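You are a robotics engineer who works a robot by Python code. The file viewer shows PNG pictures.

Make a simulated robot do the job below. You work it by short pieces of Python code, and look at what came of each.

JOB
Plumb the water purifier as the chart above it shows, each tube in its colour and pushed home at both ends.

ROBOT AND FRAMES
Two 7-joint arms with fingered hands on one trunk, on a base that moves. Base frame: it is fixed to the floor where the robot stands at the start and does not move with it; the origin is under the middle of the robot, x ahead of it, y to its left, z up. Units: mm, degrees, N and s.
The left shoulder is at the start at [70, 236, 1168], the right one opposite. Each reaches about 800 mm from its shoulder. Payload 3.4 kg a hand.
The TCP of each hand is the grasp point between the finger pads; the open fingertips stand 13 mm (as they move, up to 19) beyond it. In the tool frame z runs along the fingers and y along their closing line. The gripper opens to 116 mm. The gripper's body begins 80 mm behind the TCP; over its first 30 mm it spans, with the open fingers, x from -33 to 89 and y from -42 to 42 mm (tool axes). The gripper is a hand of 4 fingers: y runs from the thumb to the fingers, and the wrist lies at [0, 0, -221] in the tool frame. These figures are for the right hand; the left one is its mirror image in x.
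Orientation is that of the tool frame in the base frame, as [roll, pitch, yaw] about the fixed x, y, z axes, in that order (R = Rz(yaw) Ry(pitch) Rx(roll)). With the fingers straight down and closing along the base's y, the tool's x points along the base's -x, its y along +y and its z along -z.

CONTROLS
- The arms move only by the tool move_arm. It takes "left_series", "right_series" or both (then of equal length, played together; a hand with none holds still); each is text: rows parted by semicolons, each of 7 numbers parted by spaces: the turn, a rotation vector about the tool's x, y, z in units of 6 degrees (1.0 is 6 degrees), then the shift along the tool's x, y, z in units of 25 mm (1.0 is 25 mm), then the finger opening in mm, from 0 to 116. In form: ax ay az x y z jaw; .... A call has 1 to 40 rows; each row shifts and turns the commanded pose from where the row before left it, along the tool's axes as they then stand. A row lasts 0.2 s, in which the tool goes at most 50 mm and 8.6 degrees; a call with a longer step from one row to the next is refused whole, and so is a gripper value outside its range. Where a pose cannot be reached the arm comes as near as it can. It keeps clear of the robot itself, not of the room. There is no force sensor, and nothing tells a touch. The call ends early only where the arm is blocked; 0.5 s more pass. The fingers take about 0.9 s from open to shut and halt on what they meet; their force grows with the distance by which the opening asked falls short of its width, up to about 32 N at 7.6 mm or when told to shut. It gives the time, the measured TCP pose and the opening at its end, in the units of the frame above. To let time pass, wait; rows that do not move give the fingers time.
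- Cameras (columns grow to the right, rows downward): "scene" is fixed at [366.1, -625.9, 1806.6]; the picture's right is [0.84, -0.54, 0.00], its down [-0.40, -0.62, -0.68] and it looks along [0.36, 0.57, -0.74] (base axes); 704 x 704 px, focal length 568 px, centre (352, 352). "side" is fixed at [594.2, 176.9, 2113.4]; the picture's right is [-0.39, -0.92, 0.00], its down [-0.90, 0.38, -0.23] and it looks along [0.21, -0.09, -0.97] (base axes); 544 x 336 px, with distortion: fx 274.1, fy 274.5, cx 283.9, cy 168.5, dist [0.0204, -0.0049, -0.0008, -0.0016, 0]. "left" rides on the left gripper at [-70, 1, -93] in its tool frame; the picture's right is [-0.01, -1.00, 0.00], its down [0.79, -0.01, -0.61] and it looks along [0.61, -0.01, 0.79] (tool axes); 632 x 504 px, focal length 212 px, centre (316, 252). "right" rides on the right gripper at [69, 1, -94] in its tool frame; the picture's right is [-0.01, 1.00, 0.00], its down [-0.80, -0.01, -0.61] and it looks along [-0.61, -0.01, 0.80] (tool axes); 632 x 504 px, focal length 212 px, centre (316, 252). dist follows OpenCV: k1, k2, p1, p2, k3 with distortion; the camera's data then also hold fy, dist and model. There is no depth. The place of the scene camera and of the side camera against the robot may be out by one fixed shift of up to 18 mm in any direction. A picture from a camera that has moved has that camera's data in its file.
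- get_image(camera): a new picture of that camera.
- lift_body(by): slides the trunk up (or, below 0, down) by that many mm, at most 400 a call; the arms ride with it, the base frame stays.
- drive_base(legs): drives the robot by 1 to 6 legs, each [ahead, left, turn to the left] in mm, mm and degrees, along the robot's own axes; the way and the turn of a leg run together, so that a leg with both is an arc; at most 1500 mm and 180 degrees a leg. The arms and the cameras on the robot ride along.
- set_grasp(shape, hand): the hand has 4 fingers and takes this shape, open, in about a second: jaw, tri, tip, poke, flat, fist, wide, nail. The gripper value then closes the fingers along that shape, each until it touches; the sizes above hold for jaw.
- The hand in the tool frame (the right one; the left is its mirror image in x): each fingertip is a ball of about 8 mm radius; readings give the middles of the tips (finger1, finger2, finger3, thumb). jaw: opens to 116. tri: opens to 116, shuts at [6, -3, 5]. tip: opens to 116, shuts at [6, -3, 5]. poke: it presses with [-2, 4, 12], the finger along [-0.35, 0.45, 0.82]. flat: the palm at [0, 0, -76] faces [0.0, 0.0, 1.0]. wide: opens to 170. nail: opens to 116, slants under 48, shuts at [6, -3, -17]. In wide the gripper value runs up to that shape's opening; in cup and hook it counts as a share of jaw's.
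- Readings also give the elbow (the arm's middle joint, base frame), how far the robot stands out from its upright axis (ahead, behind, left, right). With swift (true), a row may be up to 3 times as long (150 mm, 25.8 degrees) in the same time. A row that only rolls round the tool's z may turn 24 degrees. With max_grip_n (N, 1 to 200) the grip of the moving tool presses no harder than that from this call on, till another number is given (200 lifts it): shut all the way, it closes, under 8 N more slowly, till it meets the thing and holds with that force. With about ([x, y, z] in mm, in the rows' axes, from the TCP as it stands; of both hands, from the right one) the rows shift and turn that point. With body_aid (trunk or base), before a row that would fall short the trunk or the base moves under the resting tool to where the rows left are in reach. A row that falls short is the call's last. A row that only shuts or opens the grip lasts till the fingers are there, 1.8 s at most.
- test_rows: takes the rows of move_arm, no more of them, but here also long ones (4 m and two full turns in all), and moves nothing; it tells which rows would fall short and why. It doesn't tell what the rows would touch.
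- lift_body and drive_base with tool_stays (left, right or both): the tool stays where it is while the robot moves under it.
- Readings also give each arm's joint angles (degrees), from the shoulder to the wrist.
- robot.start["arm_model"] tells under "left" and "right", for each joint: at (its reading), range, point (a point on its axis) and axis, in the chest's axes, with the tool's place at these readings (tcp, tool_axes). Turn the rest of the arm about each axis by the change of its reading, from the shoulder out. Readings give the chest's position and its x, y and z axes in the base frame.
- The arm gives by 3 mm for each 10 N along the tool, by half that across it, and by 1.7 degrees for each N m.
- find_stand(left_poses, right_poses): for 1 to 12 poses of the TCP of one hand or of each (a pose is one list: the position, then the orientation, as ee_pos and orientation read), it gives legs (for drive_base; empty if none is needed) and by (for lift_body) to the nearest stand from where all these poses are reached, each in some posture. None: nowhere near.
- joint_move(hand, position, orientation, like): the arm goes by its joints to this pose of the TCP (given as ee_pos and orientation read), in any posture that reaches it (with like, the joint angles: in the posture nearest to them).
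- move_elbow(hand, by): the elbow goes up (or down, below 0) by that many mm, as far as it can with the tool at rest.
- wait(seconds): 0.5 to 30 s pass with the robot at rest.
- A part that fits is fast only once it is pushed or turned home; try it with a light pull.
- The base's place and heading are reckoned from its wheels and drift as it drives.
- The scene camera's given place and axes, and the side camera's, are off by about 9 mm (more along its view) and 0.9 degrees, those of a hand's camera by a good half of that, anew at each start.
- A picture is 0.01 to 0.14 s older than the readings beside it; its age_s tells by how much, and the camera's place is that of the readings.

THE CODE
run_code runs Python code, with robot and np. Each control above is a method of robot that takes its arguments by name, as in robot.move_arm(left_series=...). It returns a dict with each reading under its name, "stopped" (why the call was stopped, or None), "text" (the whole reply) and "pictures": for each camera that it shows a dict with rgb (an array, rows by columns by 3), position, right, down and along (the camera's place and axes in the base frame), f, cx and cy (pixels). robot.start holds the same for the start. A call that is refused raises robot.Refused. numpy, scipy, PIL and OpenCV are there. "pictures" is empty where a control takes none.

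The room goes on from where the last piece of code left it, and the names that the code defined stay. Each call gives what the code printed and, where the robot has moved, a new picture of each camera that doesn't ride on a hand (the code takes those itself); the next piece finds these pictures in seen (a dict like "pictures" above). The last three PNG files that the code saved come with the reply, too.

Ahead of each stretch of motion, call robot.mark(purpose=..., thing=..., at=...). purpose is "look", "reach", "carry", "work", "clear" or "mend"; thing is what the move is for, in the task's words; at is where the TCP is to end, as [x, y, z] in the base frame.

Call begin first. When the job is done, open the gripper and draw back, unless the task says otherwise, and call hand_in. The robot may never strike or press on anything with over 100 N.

Request:
begin()

```text
The code runs in /workdir/runs/start0.
t: 0.0
left_ee_pos: [392.2, 124.7, 1301.0]
left_orientation: [180.0, 0.0, -180.0]
left_width: 115.8
left_shape: jaw
left_fingertips: [[-19.1, 66.4, 4.8], [18.8, 66.8, 4.7], [18.9, -65.4, 5.1], [-18.8, -65.8, 4.7]]
left_joint angles: [144.9, 26.8, -100.2, 76.3, -44.4, 115.2, -34.4]
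left_elbow: [224.3, 335.6, 1374.8]
right_ee_pos: [392.1, -201.7, 1236.2]
right_orientation: [179.9, 0.1, 179.9]
right_width: 116.0
right_shape: jaw
right_fingertips: [[19.4, 65.5, 4.6], [-18.6, 66.3, 5.4], [-18.9, -65.8, 5.7], [18.7, -66.4, 5.0]]
right_joint angles: [-12.5, 146.5, 42.1, 95.2, -33.4, 97.0, 127.8]
right_elbow: [147.3, -370.5, 1398.2]
trunk travel left (down, up): [-675.0, 265.0]
robot x, y, heading: [-0.7, -0.1, 0.2]
stands out: [487.0, 263.0, 404.0, 449.0]
chest position: [2.7, -1.2, 1168.7]
chest axes: [[1.0, 0.0, -0.0021], [0.0, 1.0, 0.0003], [0.0021, -0.0003, 1.0]]
at 0 s; pictures: scene, side
```

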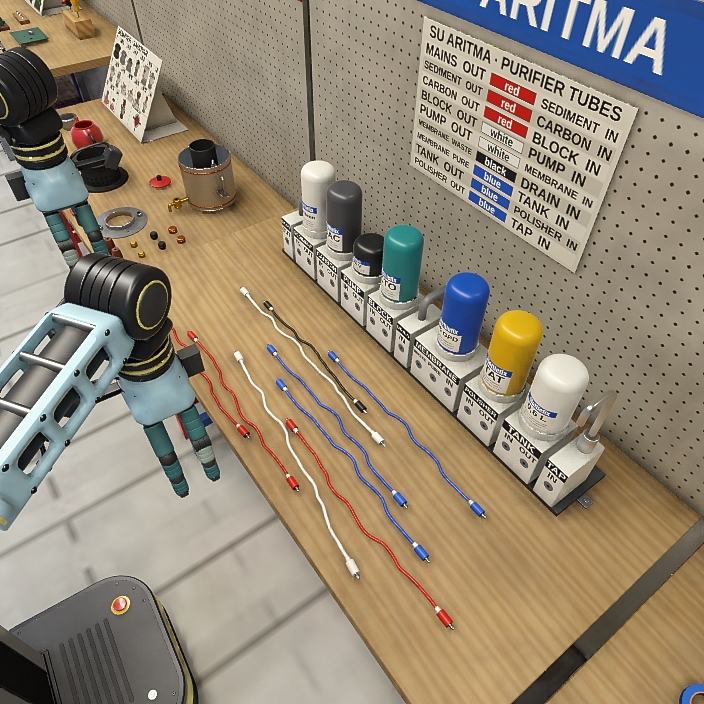

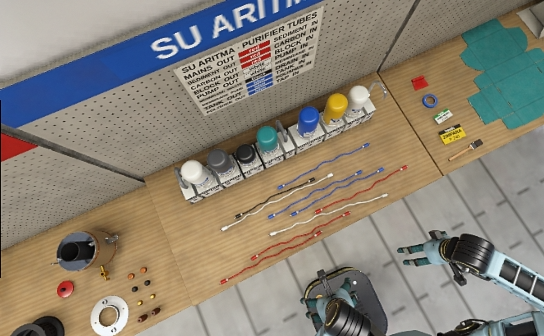

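```python
from PIL import Image
import numpy as np, cv2
s=robot.start
print(s.keys())
print(s['arm_model'])
P=s['pictures']
for k,v in P.items(): print(k,{a:b for a,b in v.items() if a!='rgb'})
def save(a,name,box=None,sc=1):
    im=Image.fromarray(a)
    if box: im=im.crop(box)
    im=im.resize((int(im.width*sc),int(im.height*sc)),Image.LANCZOS); im.save(name)
save(P['scene']['rgb'],'a.png',(270,140,630,530),3.2)
L=robot.get_image(camera='left'); R=robot.get_image(camera='right')
print(L.keys())
save(L['pictures']['left']['rgb'],'l.png',None,2)
save(R['pictures']['right']['rgb'],'r.png',None,2)
```

```text
dict_keys(['stopped', 'text', 't', 'left_ee_pos', 'left_orientation', 'left_width', 'left_shape', 'left_fingertips', 'left_joint angles', 'left_elbow', 'right_ee_pos', 'right_orientation', 'right_width', 'right_shape', 'right_fingertips', 'right_joint angles', 'right_elbow', 'trunk travel left (down, up)', 'robot x, y, heading', 'stands out', 'chest position', 'chest axes', 'pictures', 'arm_model'])
{'left': {'at': [144.88, 26.78, -100.24, 76.27, -44.38, 115.16, -34.43], 'range': [[-66.0, 170.0], [-23.0, 147.0], [-147.0, 147.0], [2.0, 144.0], [-164.0, 164.0], [-115.0, 115.0], [-172.0, 172.0]], 'point': [[67.5, 169.5, 0.2], [67.5, 236.4, 0.2], [109.5, 273.4, 60.2], [219.0, 334.5, 207.7], [280.1, 280.5, 267.8], [385.3, 126.5, 356.0], [385.5, 126.4, 301.0]], 'axis': [[0.0, -1.0, 0.0003], [-0.8191, 0.0001, 0.5736], [-0.5121, -0.4507, -0.7312], [0.7602, 0.1585, -0.6301], [-0.51, 0.7464, -0.4275], [0.8249, 0.5653, 0.0031], [-0.004, 0.0004, 1.0]], 'slides': [False, False, False, False, False, False, False], 'tcp': [386.2, 126.4, 134.6], 'tool_axes': [[-1.0, 0.0001, -0.004], [0.0001, 1.0, -0.0004], [0.004, -0.0004, -1.0]]}, 'right': {'at': [-12.5, 146.54, 42.06, 95.23, -33.35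, 96.96, 127.83], 'range': [[-66.0, 170.0], [-23.0, 147.0], [-147.0, 147.0], [2.0, 144.0], [-164.0, 164.0], [-115.0, 115.0], [-172.0, 172.0]], 'point': [[67.5, -168.9, 0.3], [67.5, -235.8, 0.3], [82.2, -281.0, 67.2], [139.5, -370.5, 229.0], [222.9, -325.8, 265.1], [384.8, -200.6, 291.1], [385.2, -200.5, 236.1]], 'axis': [[0.0, -1.0, 0.0003], [-0.9768, 0.0001, 0.2144], [0.1788, -0.5511, 0.8151], [-0.5665, 0.6196, 0.5432], [0.7848, 0.6068, 0.1263], [-0.6114, 0.7913, -0.0026], [0.0056, 0.0011, -1.0]], 'slides': [False, False, False, False, False, False, False], 'tcp': [386.1, -200.4, 69.7], 'tool_axes': [[-1.0, 0.0023, -0.0056], [0.0023, 1.0, 0.0011], [0.0056, 0.0011, -1.0]]}}
scene {'position': array([ 366.1, -625.9, 1806.6]), 'right': array([ 0.8416, -0.54  ,  0.    ]), 'down': array([-0.398 , -0.6203, -0.6759]), 'along': array([ 0.365 ,  0.5688, -0.737 ]), 'f': 568.5, 'cx': 352.0, 'cy': 352.0, 'age_s': 0.059}
right {'position': array([ 320.5, -201.1, 1331.8]), 'right': array([0.0127, 0.9999, 0.001 ]), 'down': array([ 0.7931, -0.0106,  0.6089]), 'along': array([ 0.6089, -0.0069, -0.7932]), 'f': 212.1, 'cx': 316.0, 'cy': 252.0, 'age_s': 0.055}
left {'position': array([ 462.7,  125.9, 1395.6]), 'right': array([ 1.e-02, -1.e+00, -5.e-04]), 'down': array([-0.7945, -0.0082,  0.6072]), 'along': array([-0.6071, -0.0057, -0.7945]), 'f': 212.1, 'cx': 316.0, 'cy': 252.0, 'age_s': 0.043}
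side {'position': array([ 594.2,  176.9, 2113.4]), 'right': array([-0.39  , -0.9208,  0.    ]), 'down': array([-0.8954,  0.3792, -0.2332]), 'along': array([ 0.2147, -0.0909, -0.9724]), 'f': 274.1, 'cx': 283.9, 'cy': 168.5, 'fy': 274.5, 'dist': array([ 0.0204, -0.0049, -0.0008, -0.0016,  0.    ]), 'model': 'radial', 'age_s': 0.092}
dict_keys(['stopped', 'text', 'taken', 'pictures'])
at 0 s; pictures: a.png, l.png, r.png
```

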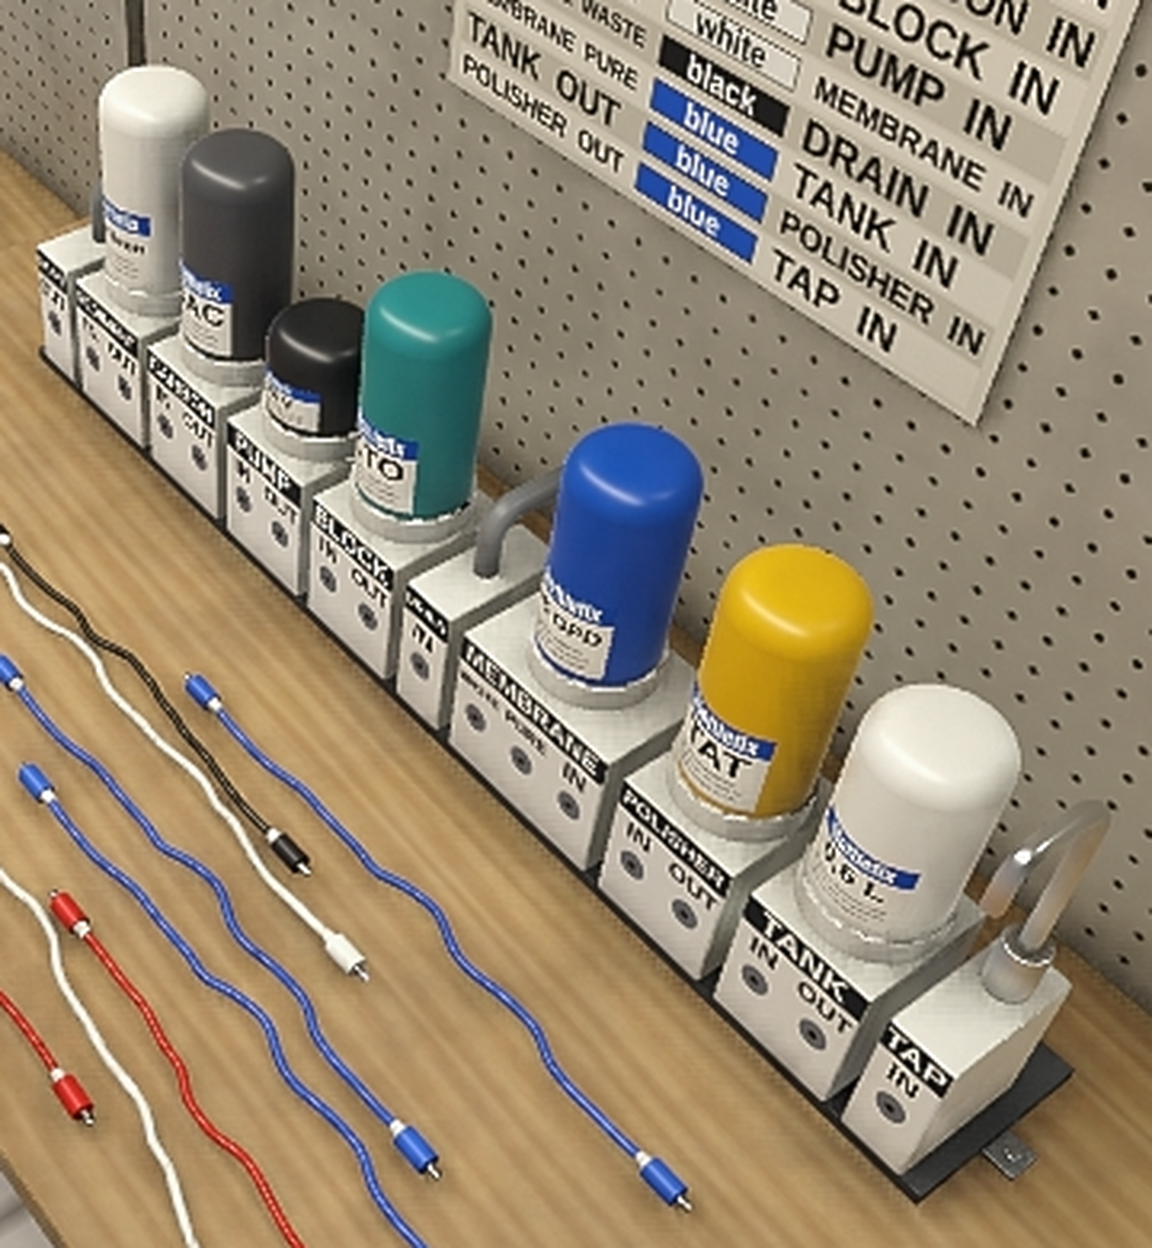

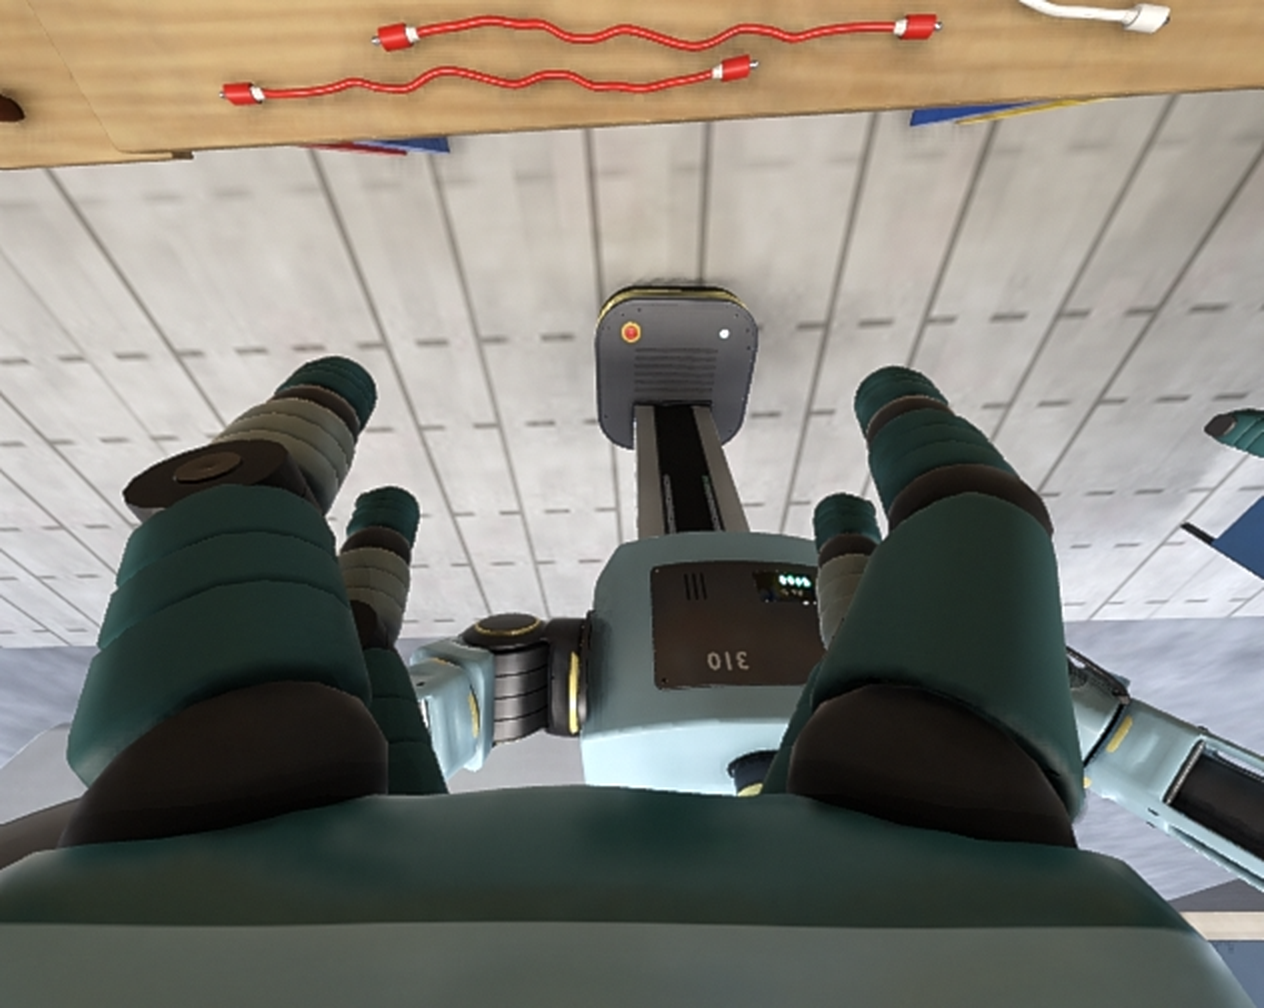

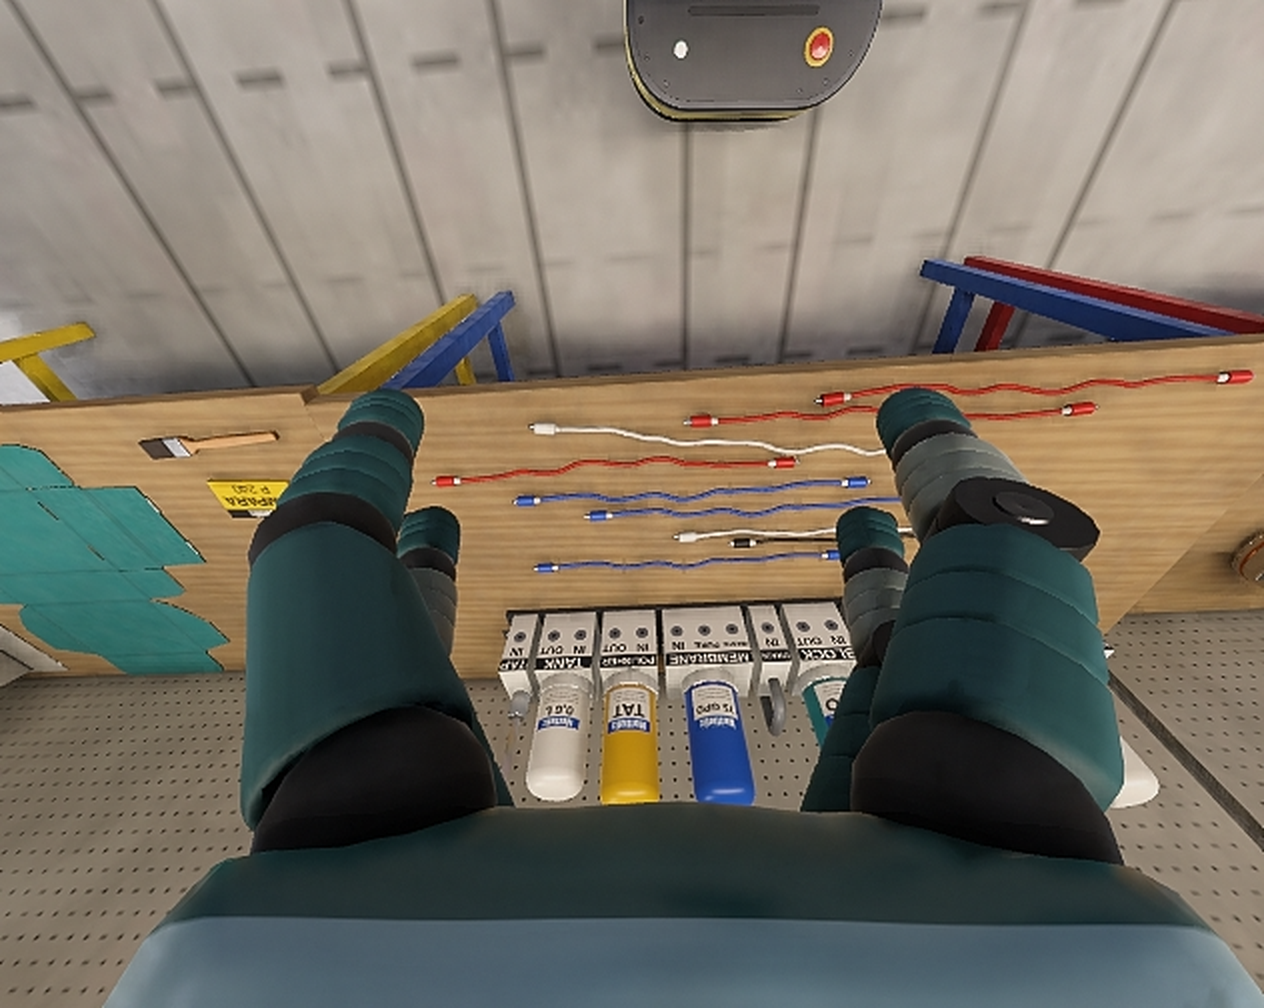

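```python
L0=L['pictures']['left'];R0=R['pictures']['right']
save(P['scene']['rgb'],'a.png',(400,0,660,290),4)
save(P['side']['rgb'],'b.png',(160,60,430,300),5)
save(R0['rgb'][::-1,::-1].copy(),'c.png',(0,110,440,340),3.5)
```

```text
at 0 s; pictures: a.png, b.png, c.png
```

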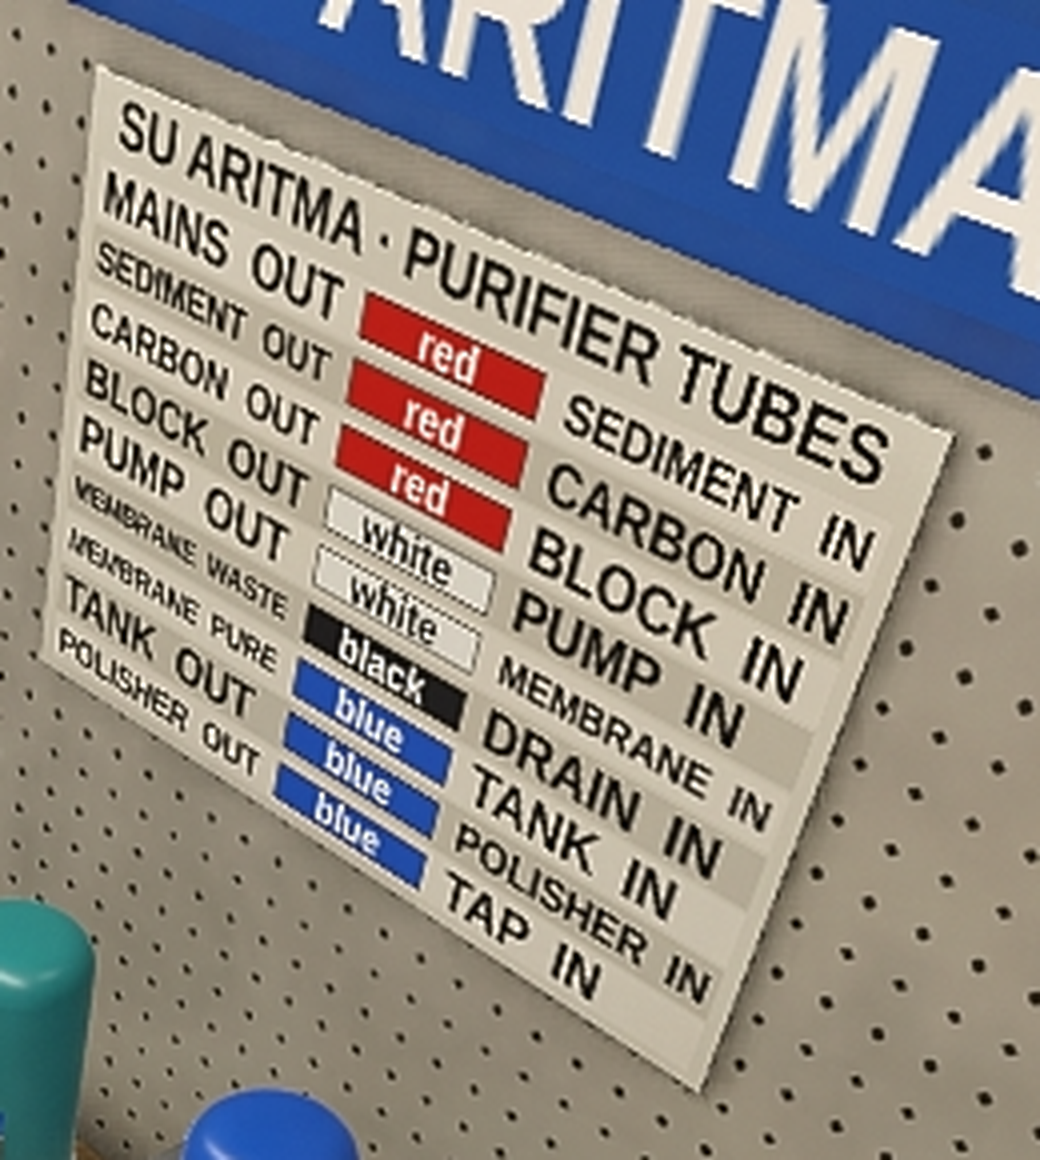

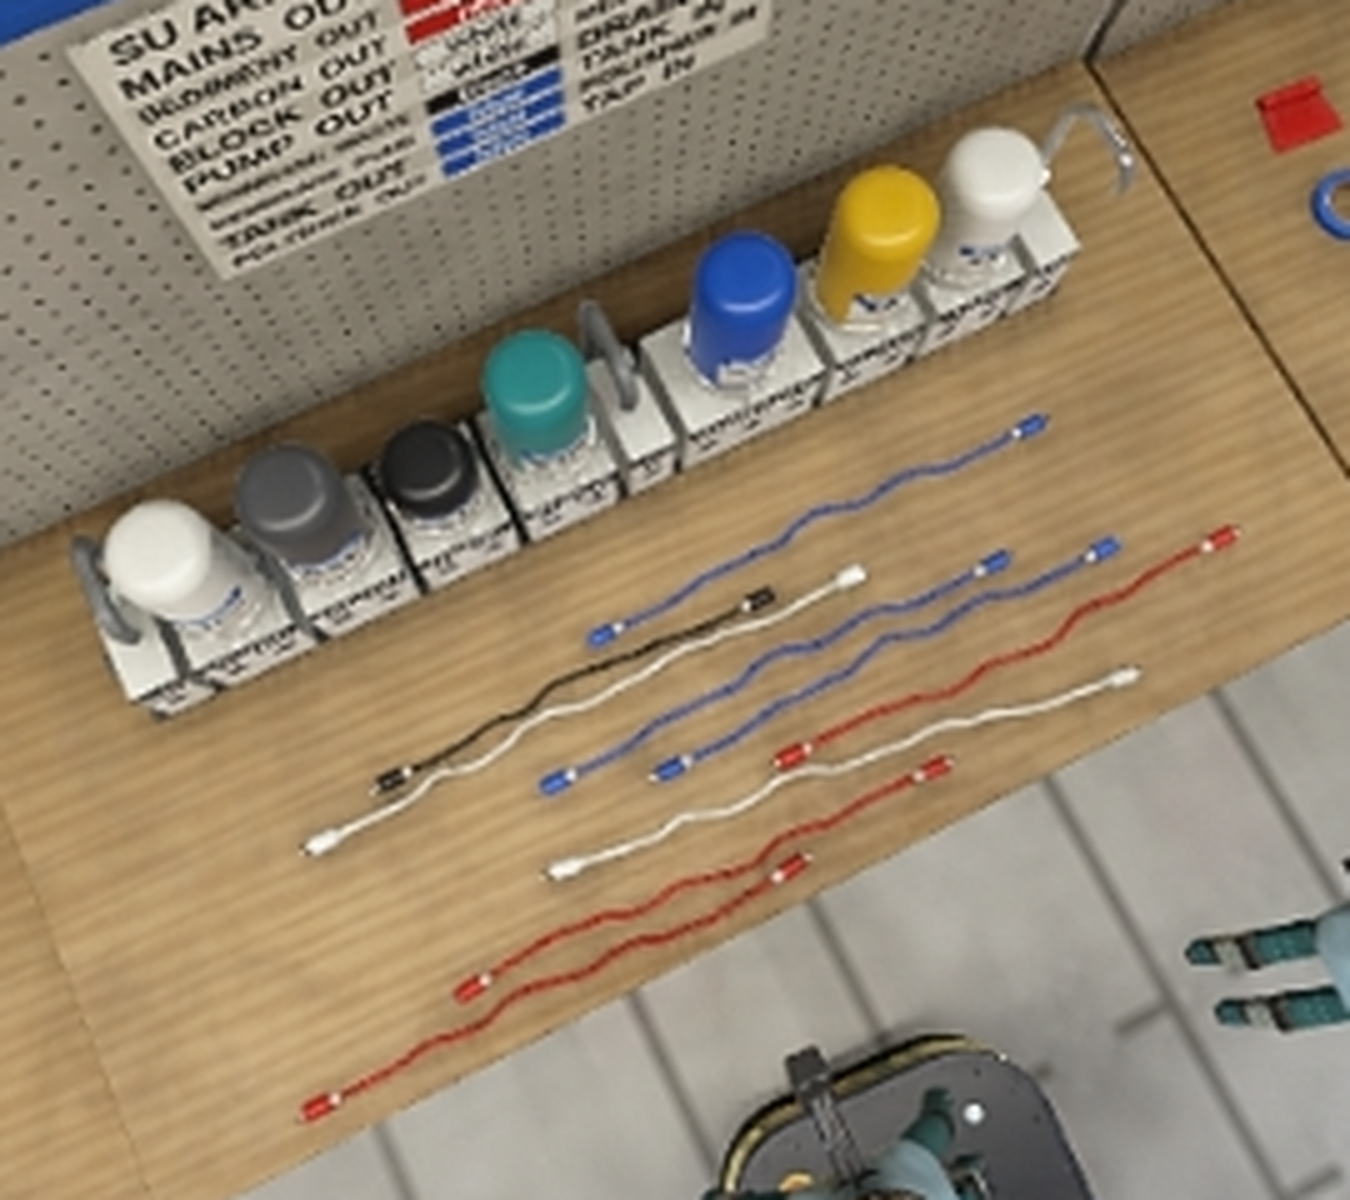

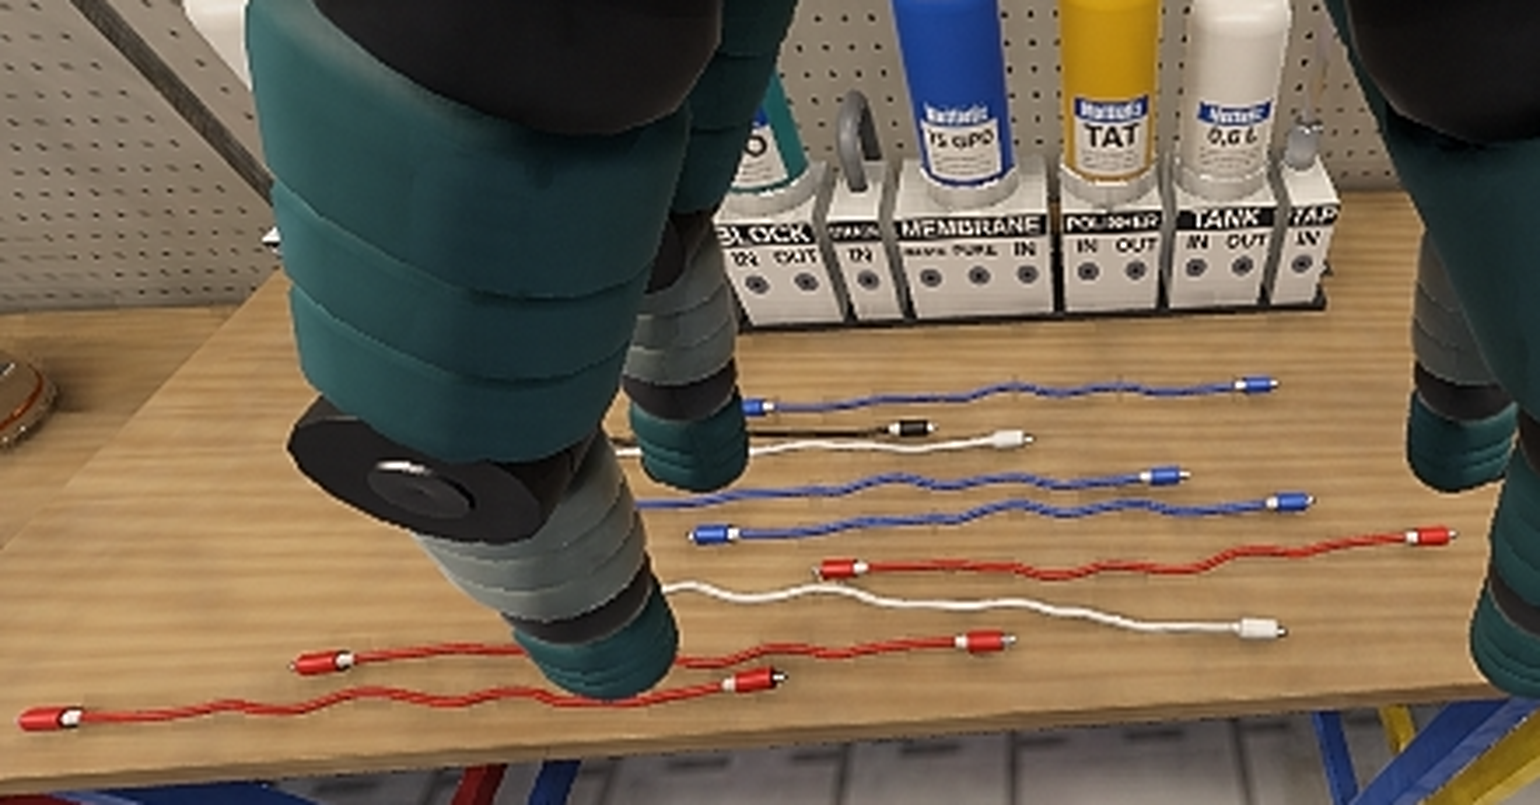

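```python
from PIL import ImageDraw
def grid(a,name,box,sc,step=20,pts=None):
    im=Image.fromarray(a).crop(box); im=im.resize((int(im.width*sc),int(im.height*sc)),Image.BICUBIC)
    d=ImageDraw.Draw(im)
    if step:
        for x in range((box[0]//step+1)*step,box[2],step):
            X=(x-box[0])*sc; d.line([X,0,X,8],fill=(255,255,0)); d.text((X+2,8),str(x),fill=(255,255,0))
        for y in range((box[1]//step+1)*step,box[3],step):
            Y=(y-box[1])*sc; d.line([0,Y,8,Y],fill=(255,255,0)); d.text((10,Y-5),str(y),fill=(255,255,0))
    if pts is not None:
        for p in pts:
            X=(p[0]-box[0])*sc;Y=(p[1]-box[1])*sc
            d.line([X-4,Y,X+4,Y],fill=(0,255,0));d.line([X,Y-4,X,Y+4],fill=(0,255,0))
    im.save(name)
grid(P['scene']['rgb'],'a.png',(160,270,500,640),3.5)
grid(P['scene']['rgb'],'b.png',(270,210,420,360),8)
grid(R0['rgb'],'c.png',(200,170,460,340),5)
```

```text
at 0 s; pictures: a.png, b.png, c.png
```

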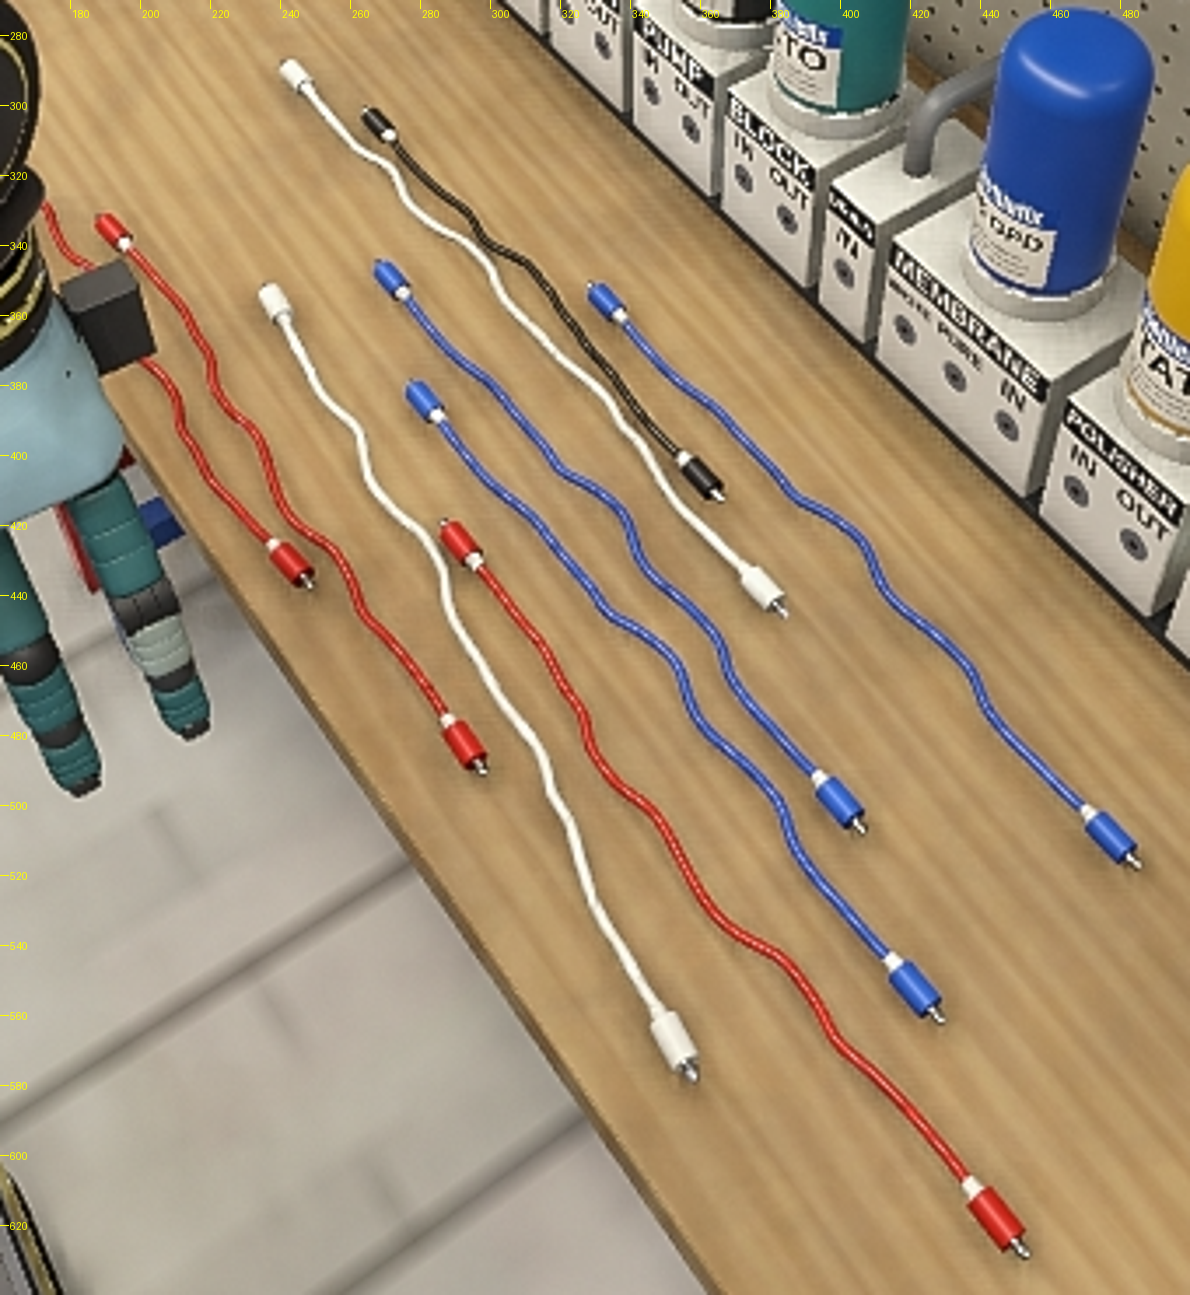

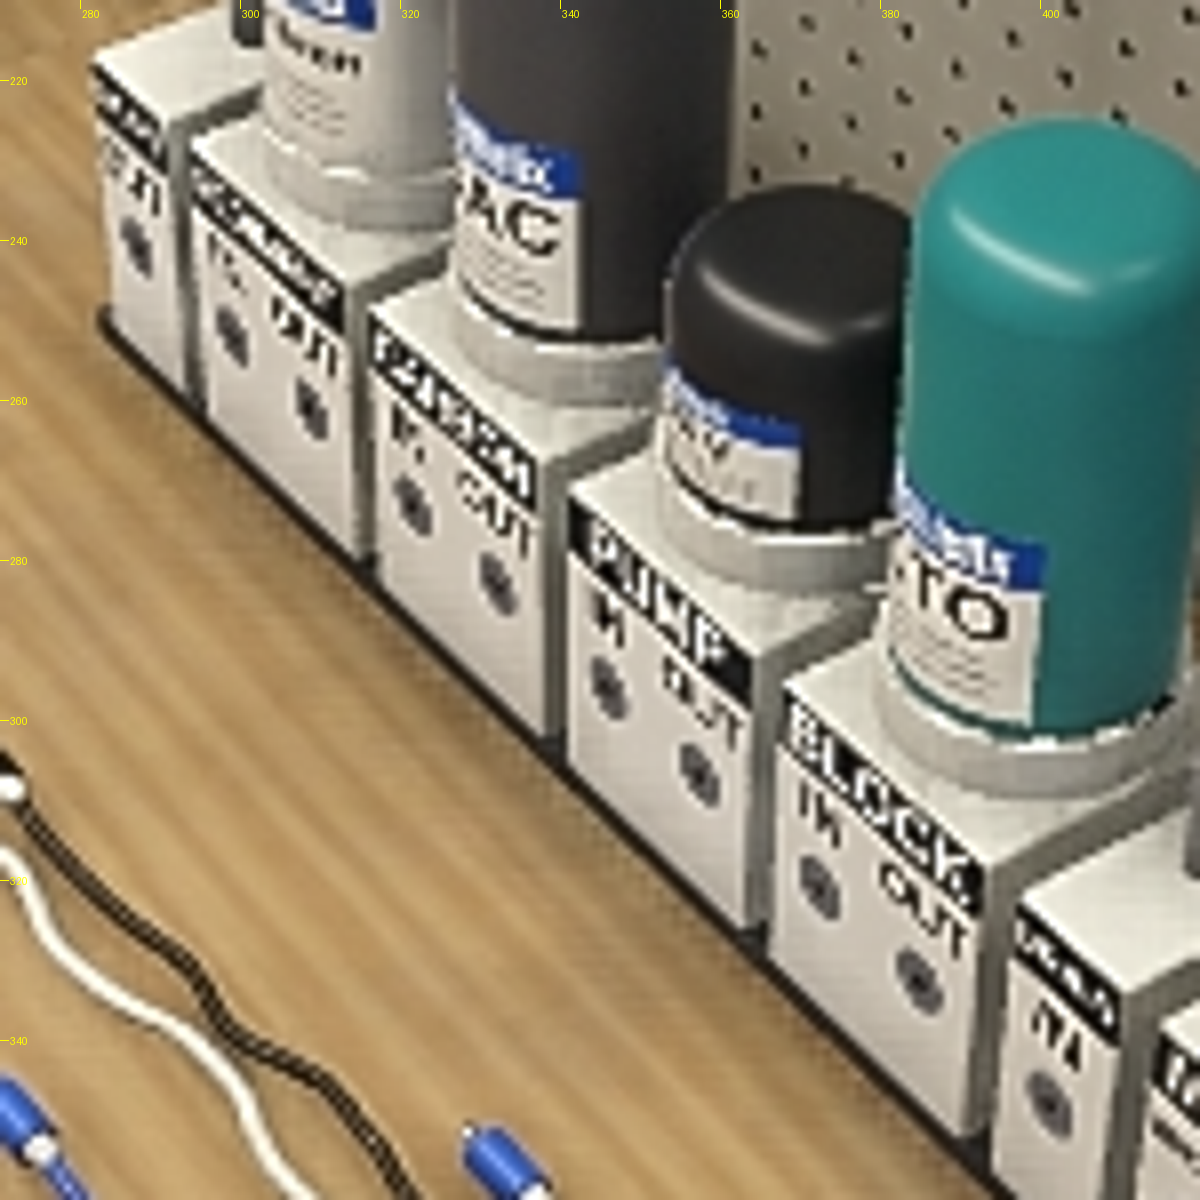

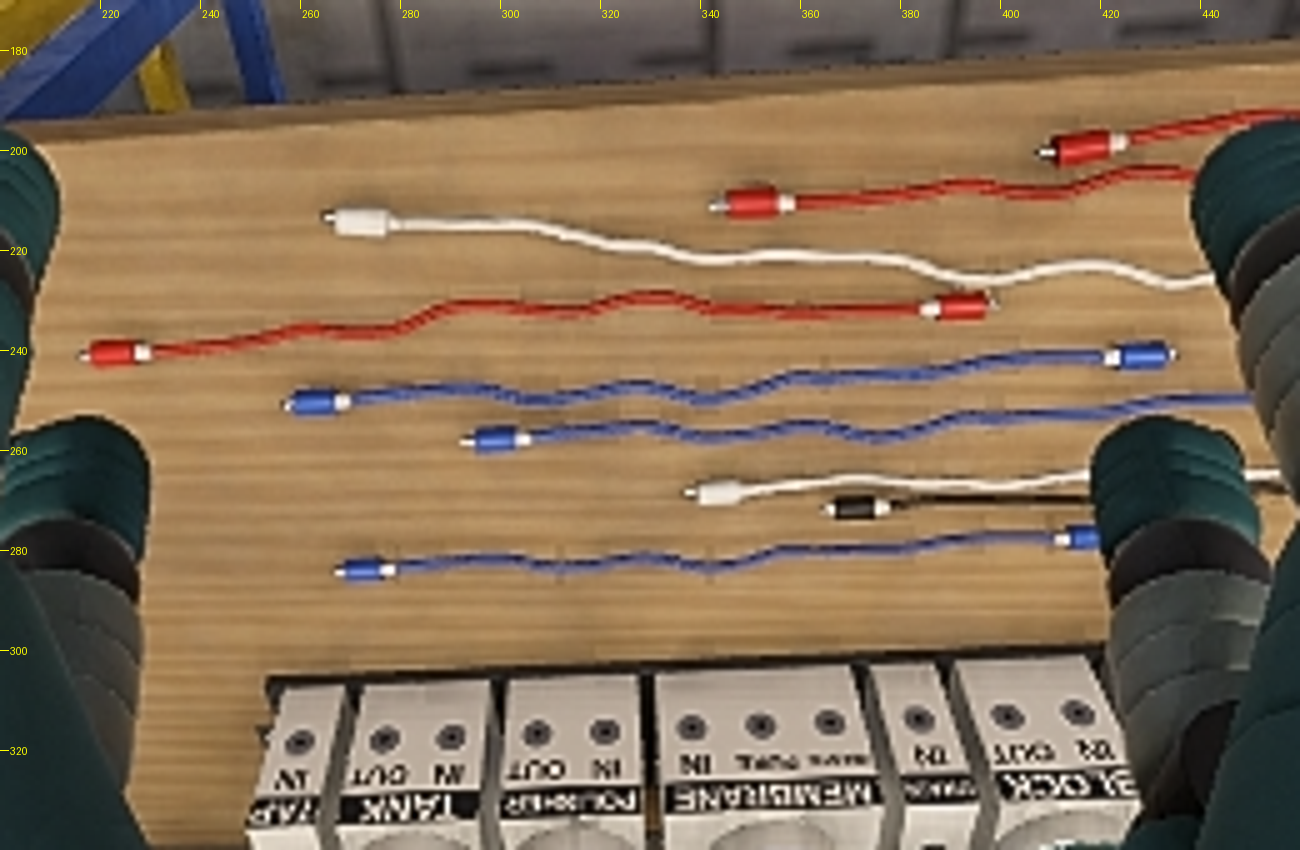

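```python
from scipy.spatial.transform import Rotation as Rot
from scipy.optimize import least_squares
np.set_printoptions(precision=1,suppress=True,linewidth=150)
def cam(p):
    R=np.array([p['right'],p['down'],p['along']],float).T
    u,s_,vt=np.linalg.svd(R); R=u@vt
    return dict(p=np.array(p['position'],float),R=R,f=p['f'],fy=p.get('fy',p['f']),cx=p['cx'],cy=p['cy'],dist=p.get('dist',None))
def adj(c,d):
    c=dict(c); c['p']=c['p']+c['R']@d[:3]; c['R']=c['R']@Rot.from_rotvec(np.radians(d[3:6])).as_matrix(); return c
def proj(c,X):
    X=np.asarray(X,float); q=(X-c['p'])@c['R']; x=q[...,0]/q[...,2]; y=q[...,1]/q[...,2]
    if c['dist'] is not None:
        k1,k2,p1,p2,k3=c['dist']; r2=x*x+y*y; g=1+k1*r2+k2*r2*r2+k3*r2**3
        x,y=x*g+2*p1*x*y+p2*(r2+2*x*x), y*g+p1*(r2+2*y*y)+2*p2*x*y
    return np.stack([c['f']*x+c['cx'],c['fy']*y+c['cy']],-1)
def ray(c,uv):
    x=(uv[0]-c['cx'])/c['f'];y=(uv[1]-c['cy'])/c['fy']
    if c['dist'] is not None:
        x,y=cv2.undistortPoints(np.array([[[x,y]]],float),np.eye(3),np.array(c['dist']))[0,0]
    d=c['R']@np.array([x,y,1.]); return d/np.linalg.norm(d)
def onz(c,uv,z):
    d=ray(c,uv); return c['p']+d*(z-c['p'][2])/d[2]
def tri(obs):
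    A=np.zeros((3,3));b=np.zeros(3)
    for c,uv in obs:
        d=ray(c,uv);M=np.eye(3)-np.outer(d,d);A+=M;b+=M@c['p']
    return np.linalg.solve(A,b)
def cv(d,o,s): return {k:np.array(o)+np.array(v)/s for k,v in d.items()}
O={}
O['scene']=cv(dict(r1R=(291,563),r2L=(110,227),r2R=(464,744),w1L=(273,300),w1R=(675,1040),r3L=(458,540),r3R=(996,1216),b1L=(422,397),b1R=(915,986),b2L=(389,275),b2R=(840,802),w2L=(293,74),w2R=(763,589),kL=(376,121),kR=(701,476),b3L=(604,298),b3R=(1110,836),s10=(905,329),s11=(954,376),s12=(1006,425),s13=(1075,490),s14=(1132,544)),(160,270),3.5)
O['scene'].update(cv({f's{i}':p for i,p in enumerate([(137,246),(232,335),(311,411),(412,506),(497,586),(608,688),(699,775),(819,888),(918,981),(1048,1104)])},(270,210),8))
O['scene'].update(cv(dict(s15=(755,979),s16=(812,1033),s17=(890,1107)),(270,140),3.2))
O['right']=cv(dict(r1R=(1084,148),r2R=(751,203),w1R=(362,221),r3R=(112,353),r3L=(962,307),b1R=(313,402),b1L=(1145,355),b2R=(496,439),w2R=(720,492),kR=(854,508),b3R=(362,570),s17=(299,742),s16=(385,739),s15=(452,737),s14=(537,733),s13=(604,731),s12=(692,727),s11=(761,725),s10=(829,722),s9=(918,718),s8=(1007,716),s7=(1078,713)),(200,170),5)
O['right'].update(cv(dict(r1L=(1237,377),r2L=(1080,409)),(0,0),2))
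O['left']=cv(dict(r1L=(237,94),r1R=(736,68),r2L=(394,37),r2R=(919,26),w1R=(1147,17)),(0,0),2)
O['side']=cv(dict(r1L=(318,1107),r1R=(792,866),r2L=(469,989),r2R=(934,768),w1L=(563,868),w1R=(1124,677),r3L=(791,755),r3R=(1222,538),b1L=(669,769),b1R=(1103,549),b2L=(555,782),b2R=(994,562),w2L=(320,843),w2R=(851,576),kL=(391,779),kR=(760,599),b3L=(601,635),b3R=(1033,426)),(160,60),5)
C0={'scene':cam(P['scene']),'side':cam(P['side']),'left':cam(L0),'right':cam(R0)}
plugs=list(O['side'].keys())
for n in plugs+[f's{i}' for i in range(7,18)]:
    ob=[(C0[c],O[c][n]) for c in O if n in O[c]]
    X=tri(ob); print(n,X,[np.round(proj(c,X)-u,1) for c,u in ob])
```

```text
r1L [515.9 490.5 857.1] [array([-2.7,  2.3]), array([1.4, 4.4]), array([-0.2,  0. ])]
r1R [536.6  35.7 862.2] [array([1.7, 1.3]), array([0.1, 3. ]), array([-1. ,  4.6]), array([-0.2,  0.7])]
r2L [551.7 335.  865. ] [array([2.9, 2.6]), array([1.1, 2.9]), array([-1.4,  5.1]), array([0.3, 0.6])]
r2R [ 564.5 -118.   859.1] [array([1.9, 1.6]), array([0.6, 2.8]), array([-1.4,  4.4]), array([-0.3,  0.8])]
w1L [613.5 222.2 871.4] [array([ 1.5, -0.3]), array([0.1, 0.8])]
w1R [ 572.1 -311.9  858.2] [array([1.4, 2.2]), array([0.3, 2.7]), array([-0.9,  4.2]), array([-1. ,  0.8])]
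r3L [623.   -3.  861.8] [array([1.4, 2.2]), array([0.5, 2.1]), array([-0.2,  1.3])]
r3R [ 649.4 -458.6  858.8] [array([1.3, 3.3]), array([0.4, 2.4]), array([-0.5,  1.3])]
b1L [655.4 103.4 860.5] [array([1.2, 2.1]), array([0.6, 1.9]), array([-0.2,  1.1])]
b1R [ 684.  -353.6  857.7] [array([1.2, 2.9]), array([0.8, 2.1]), array([-0.2,  1.1])]
b2L [685.  200.5 873. ] [array([ 1.5, -0.4]), array([0.1, 0.8])]
b2R [ 712.5 -253.3  856.8] [array([1.4, 2.3]), array([0.4, 1.9]), array([-0.3,  1.2])]
w2L [717.2 411.5 871.8] [array([ 1.3, -0.3]), array([0.1, 0.8])]
w2R [ 752.7 -122.6  859.5] [array([1.1, 1.7]), array([-0.2,  1.7]), array([-0.5,  1.2])]
kL [744.2 334.2 873.5] [array([ 1.6, -0.4]), array([0.1, 0.9])]
kR [767.  -37.4 858.5] [array([1.2, 2. ]), array([0.6, 1.5]), array([-0.2,  0.9])]
b3L [791.7 111.4 870.4] [array([ 1.5, -0.4]), array([0.1, 0.7])]
b3R [ 817.2 -345.4  859.6] [array([1.8, 2.5]), array([0.3, 1.8]), array([-0.5,  1.2])]
s7 [898.7 117.1 909.2] [array([0.5, 1.5]), array([1.1, 0.7])]
s8 [900.5  71.5 909.9] [array([0.5, 1.6]), array([1. , 0.7])]
s9 [903.5  14.9 909.1] [array([0.4, 1.8]), array([1. , 0.8])]
s10 [906.9 -42.5 909.4] [array([0.3, 2. ]), array([1. , 0.9])]
s11 [908.7 -87.  909.7] [array([0.2, 1.9]), array([0.9, 0.8])]
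s12 [ 911.1 -131.9  909.3] [array([0.2, 2. ]), array([0.9, 0.9])]
s13 [ 913.  -189.6  910.7] [array([0.1, 2.1]), array([0.9, 0.9])]
s14 [ 915.7 -233.8  909.8] [array([0. , 2.1]), array([0.8, 0.9])]
s15 [ 920.6 -290.5  908.7] [array([-0. ,  2.1]), array([0.7, 0.9])]
s16 [ 922.3 -335.   908.9] [array([-0.1,  2.3]), array([0.8, 1. ])]
s17 [ 924.7 -392.4  909.1] [array([-0.2,  2.4]), array([0.8, 1. ])]
at 0 s; pictures: none, as the robot has not moved
```

```python
cn=['scene','side','left','right']
sig={'scene':[6,6,10,.6,.6,.6],'side':[6,6,10,.6,.6,.6],'left':[3,3,5,.35,.35,.35],'right':[3,3,5,.35,.35,.35]}
def unpack(x):
    D=x[:24].reshape(4,6); zt,zs,x0,k=x[24:28]
    pts={n:np.array([*x[28+2*i:30+2*i],zt]) for i,n in enumerate(plugs)}
    ys=x[28+36:]
    for i in range(18): pts[f's{i}']=np.array([x0+k*ys[i],ys[i],zs])
    return D,pts
def res(x):
    D,pts=unpack(x); r=[]
    for j,c in enumerate(cn):
        cc=adj(C0[c],D[j]); r+=list(D[j]/sig[c])
        for n,u in O[c].items(): r+=list((proj(cc,pts[n])-u)/0.35)
    return np.array(r)
x0=np.r_[np.zeros(24),860,909,905,-.05,np.concatenate([onz(C0['side'],O['side'][n],860)[:2] for n in plugs]),[onz(C0['scene'],O['scene'][f's{i}'],909)[1] for i in range(18)]]
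sol=least_squares(res,x0); D,PT=unpack(sol.x)
print(D, np.sqrt(np.mean(sol.fun**2)),sol.x[24:28],sol.x[27]*1000)
for n in PT: print(n,PT[n])
print(np.diff([PT[f's{i}'][1] for i in range(18)]))
C1={c:adj(C0[c],D[j]) for j,c in enumerate(cn)}
for t in ['r1','r2','r3','w1','w2','k','b1','b2','b3']: print(t,np.linalg.norm(PT[t+'L']-PT[t+'R']))
cov=np.linalg.inv(sol.jac.T@sol.jac); print(np.sqrt(np.diag(cov))[24:32])
```

```text
[[-8.8  4.2 -2.  -0.3  0.8 -0.3]
 [ 1.2 -1.3  2.8 -0.1 -0.1  0.2]
 [-3.1  2.   2.7 -0.2  0.2  0.1]
 [-3.   3.7  6.8  0.1 -0.  -0.2]] 0.5063560007872947 [847.8 899.3 912.6  -0.1] -56.35757184596305
r1L [517.1 495.5 847.8]
r1R [539.2  34.2 847.8]
r2L [555.  338.6 847.8]
r2R [ 566.7 -121.8  847.8]
w1L [618.2 224.  847.8]
w1R [ 574.3 -317.   847.8]
r3L [628.1  -4.5 847.8]
r3R [ 653.6 -464.3  847.8]
b1L [660.8 101.9 847.8]
b1R [ 688.5 -358.8  847.8]
b2L [691.2 203.  847.8]
b2R [ 716.5 -258.1  847.8]
w2L [724.3 415.2 847.8]
w2R [ 758.4 -126.3  847.8]
kL [751.8 338.5 847.8]
kR [772.7 -41.  847.8]
b3L [799.  111.4 847.8]
b3R [ 823.5 -350.3  847.8]
s0 [885.8 476.4 899.3]
s1 [889.  419.3 899.3]
s2 [891.6 373.  899.3]
s3 [894.8 316.7 899.3]
s4 [897.3 271.1 899.3]
s5 [900.5 214.6 899.3]
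s6 [903.1 169.2 899.3]
s7 [906.3 112.7 899.3]
s8 [908.8  67.5 899.3]
s9 [912.   10.5 899.3]
s10 [915.3 -47.  899.3]
s11 [917.8 -91.6 899.3]
s12 [ 920.3 -136.9  899.3]
s13 [ 923.6 -194.3  899.3]
s14 [ 926.1 -239.3  899.3]
s15 [ 929.4 -297.1  899.3]
s16 [ 931.9 -341.8  899.3]
s17 [ 935.1 -399.8  899.3]
[-57.1 -46.3 -56.3 -45.6 -56.6 -45.4 -56.5 -45.2 -57.  -57.5 -44.6 -45.2 -57.5 -44.9 -57.9 -44.7 -57.9]
r1 461.8877767100281
r2 460.50979648364756
r3 460.53173471953875
w1 542.7461504589281
w2 542.5311300835676
k 379.98257466380477
b1 461.5255632586529
b2 461.80494055971616
b3 462.37728754728545
[5.2 5.3 5.1 0.  3.8 5.5 3.2 2.6]
at 0 s; pictures: none, as the robot has not moved
```

```python
AM=s['arm_model']
def fk(h,q,full=False):
    m=AM[h]; R=np.eye(3); t=np.zeros(3); pts=[];axs=[]
    for i in range(7):
        a=np.array(m['axis'][i]);a=a/np.linalg.norm(a);p=np.array(m['point'][i])
        pts.append(R@p+t);axs.append(R@a)
        Ri=Rot.from_rotvec(a*np.radians(q[i]-m['at'][i])).as_matrix()
        t=t+R@(p-Ri@p); R=R@Ri
    T=np.array(m['tool_axes']).T; u,_,vt=np.linalg.svd(T);T=u@vt
    X=R@np.array(m['tcp'])+t
    if full: return X,R@T,np.array(pts),np.array(axs)
    return X,R@T
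def ik(h,X,R,q0,it=60):
    q=np.array(q0,float); lo,hi=np.array(AM[h]['range']).T
    for k in range(it):
        x,r,p,a=fk(h,q,True)
        e=np.r_[(X-x)/200,Rot.from_matrix(R@r.T).as_rotvec()]
        if np.linalg.norm(e)<1e-4: break
        J=np.r_[np.cross(a,x-p).T/200,a.T]
        dq=J.T@np.linalg.solve(J@J.T+1e-3*np.eye(6),e)
        dq*=min(1,0.4/np.abs(dq).max())
        q=np.clip(q+np.degrees(dq),lo,hi)
    return q,np.linalg.norm(e)
def graspR(h,psi,tilt,camtop=False):
    # plug points along heading psi; fingers lean forward by tilt from straight down
    f=np.array([np.cos(np.radians(psi)),np.sin(np.radians(psi)),0]);up=np.array([0,0,1.]);t=np.radians(tilt)
    z=f*np.sin(t)-up*np.cos(t); c=-(f*np.cos(t)+up*np.sin(t))
    if camtop: c=-c
    x=c if h=='right' else -c
    return np.array([x,np.cross(z,x),z]).T
def rpy(R): return Rot.from_matrix(R).as_euler('xyz',degrees=True)
def Rof(o): return Rot.from_euler('xyz',o,degrees=True).as_matrix()
rng=np.random.default_rng(0)
def sols(h,X,R,n=25):
    lo,hi=np.array(AM[h]['range']).T; out=[]
    for k in range(n):
        q,e=ik(h,X,R,lo+(hi-lo)*rng.random(7))
        if e<1e-3: out.append((np.minimum(q-lo,hi-q).min(),q,fk(h,q,True)[2][3]))
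    out.sort(key=lambda a:-a[0]); return out
ch=np.array([260,0,1168])
for ct,tilt in ((False,30),(True,45)):
  for name,X,psi in (('pick',[750,-230,848],-87),('picknear',[540,-230,848],-87),('ins',[890,-80,899],3),('insL',[890,100,899],3)):
    print(ct,name)
    for m,q,e in sols('right',np.array(X)-ch,graspR('right',psi,tilt,ct))[:4]: print('   ',round(m),q,e+ch)
print(robot.find_stand(right_poses=[[890,-80,899,*rpy(graspR('right',3,30))],[750,-230,848,*rpy(graspR('right',-87,30))]],left_poses=[[890,80,899,*rpy(graspR('left',3,30))],[750,230,848,*rpy(graspR('left',93,30))]]))
```

```text
False pick
    23 [  91.1   28.9 -114.4   89.3 -104.4   91.9 -120.1] [ 579.7 -345.3 1161.8]
    5 [  65.2   31.8  -80.    89.3 -129.4  110.1 -129.4] [ 554.2 -356.  1069.4]
    1 [  23.3  -22.2   -0.1   89.2  -53.7 -108.3  -13.9] [ 454.3 -132.6  947.2]
    0 [  23.3  -23.     0.6   89.2  -54.7 -107.7  -14.4] [ 453.8 -129.3  948.4]
False picknear
    8 [ 108.4   30.6 -136.3  136.2   79.4  -83.    99.2] [ 566.9 -358.  1226.6]
    8 [ 110.8   28.3 -138.4  136.2   80.8  -80.3   99.7] [ 568.5 -348.8 1237.4]
    0 [ -21.5  -15.9  -22.6  136.2  -58.9 -115.   -14.7] [ 257.3 -150.2  916.5]
    0 [ -21.5  -15.9  -22.6  136.2  -58.9 -115.   -14.7] [ 257.3 -150.2  916.5]
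False ins
    41 [ 70.1  22.3 -75.6  78.8  47.1 -74.  -36.5] [ 577.9 -314.2 1086. ]
    34 [ 59.3  18.1 -59.4  78.8  35.6 -80.6 -44.1] [ 565.3 -297.6 1044.8]
    29 [ 48.9   9.9 -42.1  78.8  21.1 -86.2 -54.6] [ 547.4 -263.8 1005.5]
    18 [ 39.7  -4.9 -22.   78.8   0.6 -89.2 -70.1] [ 521.9 -201.9  976.8]
False insL
    7 [  78.8  -16.1  -86.8   37.4 -126.2   67.3  146.7] [ 577.9 -132.5 1121. ]
    7 [  82.6  -16.2  -95.9   37.4 -116.7   64.5  148.6] [ 579.8 -132.2 1133.1]
    7 [ 78.7 -16.2 -86.5  37.3  53.5 -67.3 -33.4] [ 577.7 -132.1 1120.7]
    7 [ 78.1 -16.2 -85.1  37.3  52.  -67.7 -33.7] [ 577.3 -132.  1118.8]
True pick
    18 [  95.9   13.7 -129.4   81.8   81.8  -93.9 -114.9] [ 598.9 -278.9 1178.6]
    2 [ 104.8    4.3 -144.5   81.8  -83.4   82.2   65.3] [ 598.3 -239.7 1216.2]
    0 [  70.9   23.2  -93.6   81.8   49.6 -115.  -124.7] [ 575.4 -317.1 1081.2]
    0 [ 21.7 -23.   -5.3  81.8 113.3 105.1  -7.9] [ 447.2 -126.6  946.1]
True picknear
    15 [  97.8   20.5 -131.5  127.5  -97.2   98.6  104.4] [ 591.3 -311.4 1185.8]
    5 [-24.5 -18.  -27.9 127.5 104.1 108.9  -9.7] [ 244.8 -138.7  924.7]
    2 [ -25.7  -20.2  -27.3  127.5  -77.4 -106.7  169.8] [ 241.6 -129.2  929.8]
    0 [  81.5   30.6 -117.4  127.5 -108.3  114.6  100.6] [ 571.2 -353.4 1119.2]
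True ins
    29 [ 50.   22.5 -58.5  90.7  17.9 -72.8 142.8] [ 538.2 -318.  1011.9]
    28 [  96.    24.  -117.8   90.8 -135.7   52.3   -0.4] [ 587.7 -323.8 1182.7]
    20 [  79.5   28.6  -96.5   90.8 -144.    61.4  -13.3] [ 576.6 -341.7 1119.4]
    7 [  57.1   25.8  -67.9   90.8 -157.    70.5  -30.7] [ 550.  -331.  1037.7]
True insL
    15 [  73.3   -7.6  -88.3   57.4 -149.1   66.9  -16.1] [ 583.9 -171.3 1092.7]
    1 [ 44.4 -22.  -38.5  57.4 -16.7 -70.5 133.7] [ 516.7 -116.9 1008. ]
    0 [  63.    -9.4  -72.    57.4 -164.    70.6  -25.3] [ 568.3 -164.4 1056.2]
    0 [ 44.7 -21.6 -39.2  57.5 164.   70.6 -45.9] [ 517.8 -118.4 1008.2]
{'stopped': None, 'text': 'legs: [[300.0, 0.0, 0.0]]\nby: 0.0', 'legs': [[300.0, 0.0, 0.0]], 'by': 0.0, 'pictures': {}}
at 0 s; pictures: scene, side
```

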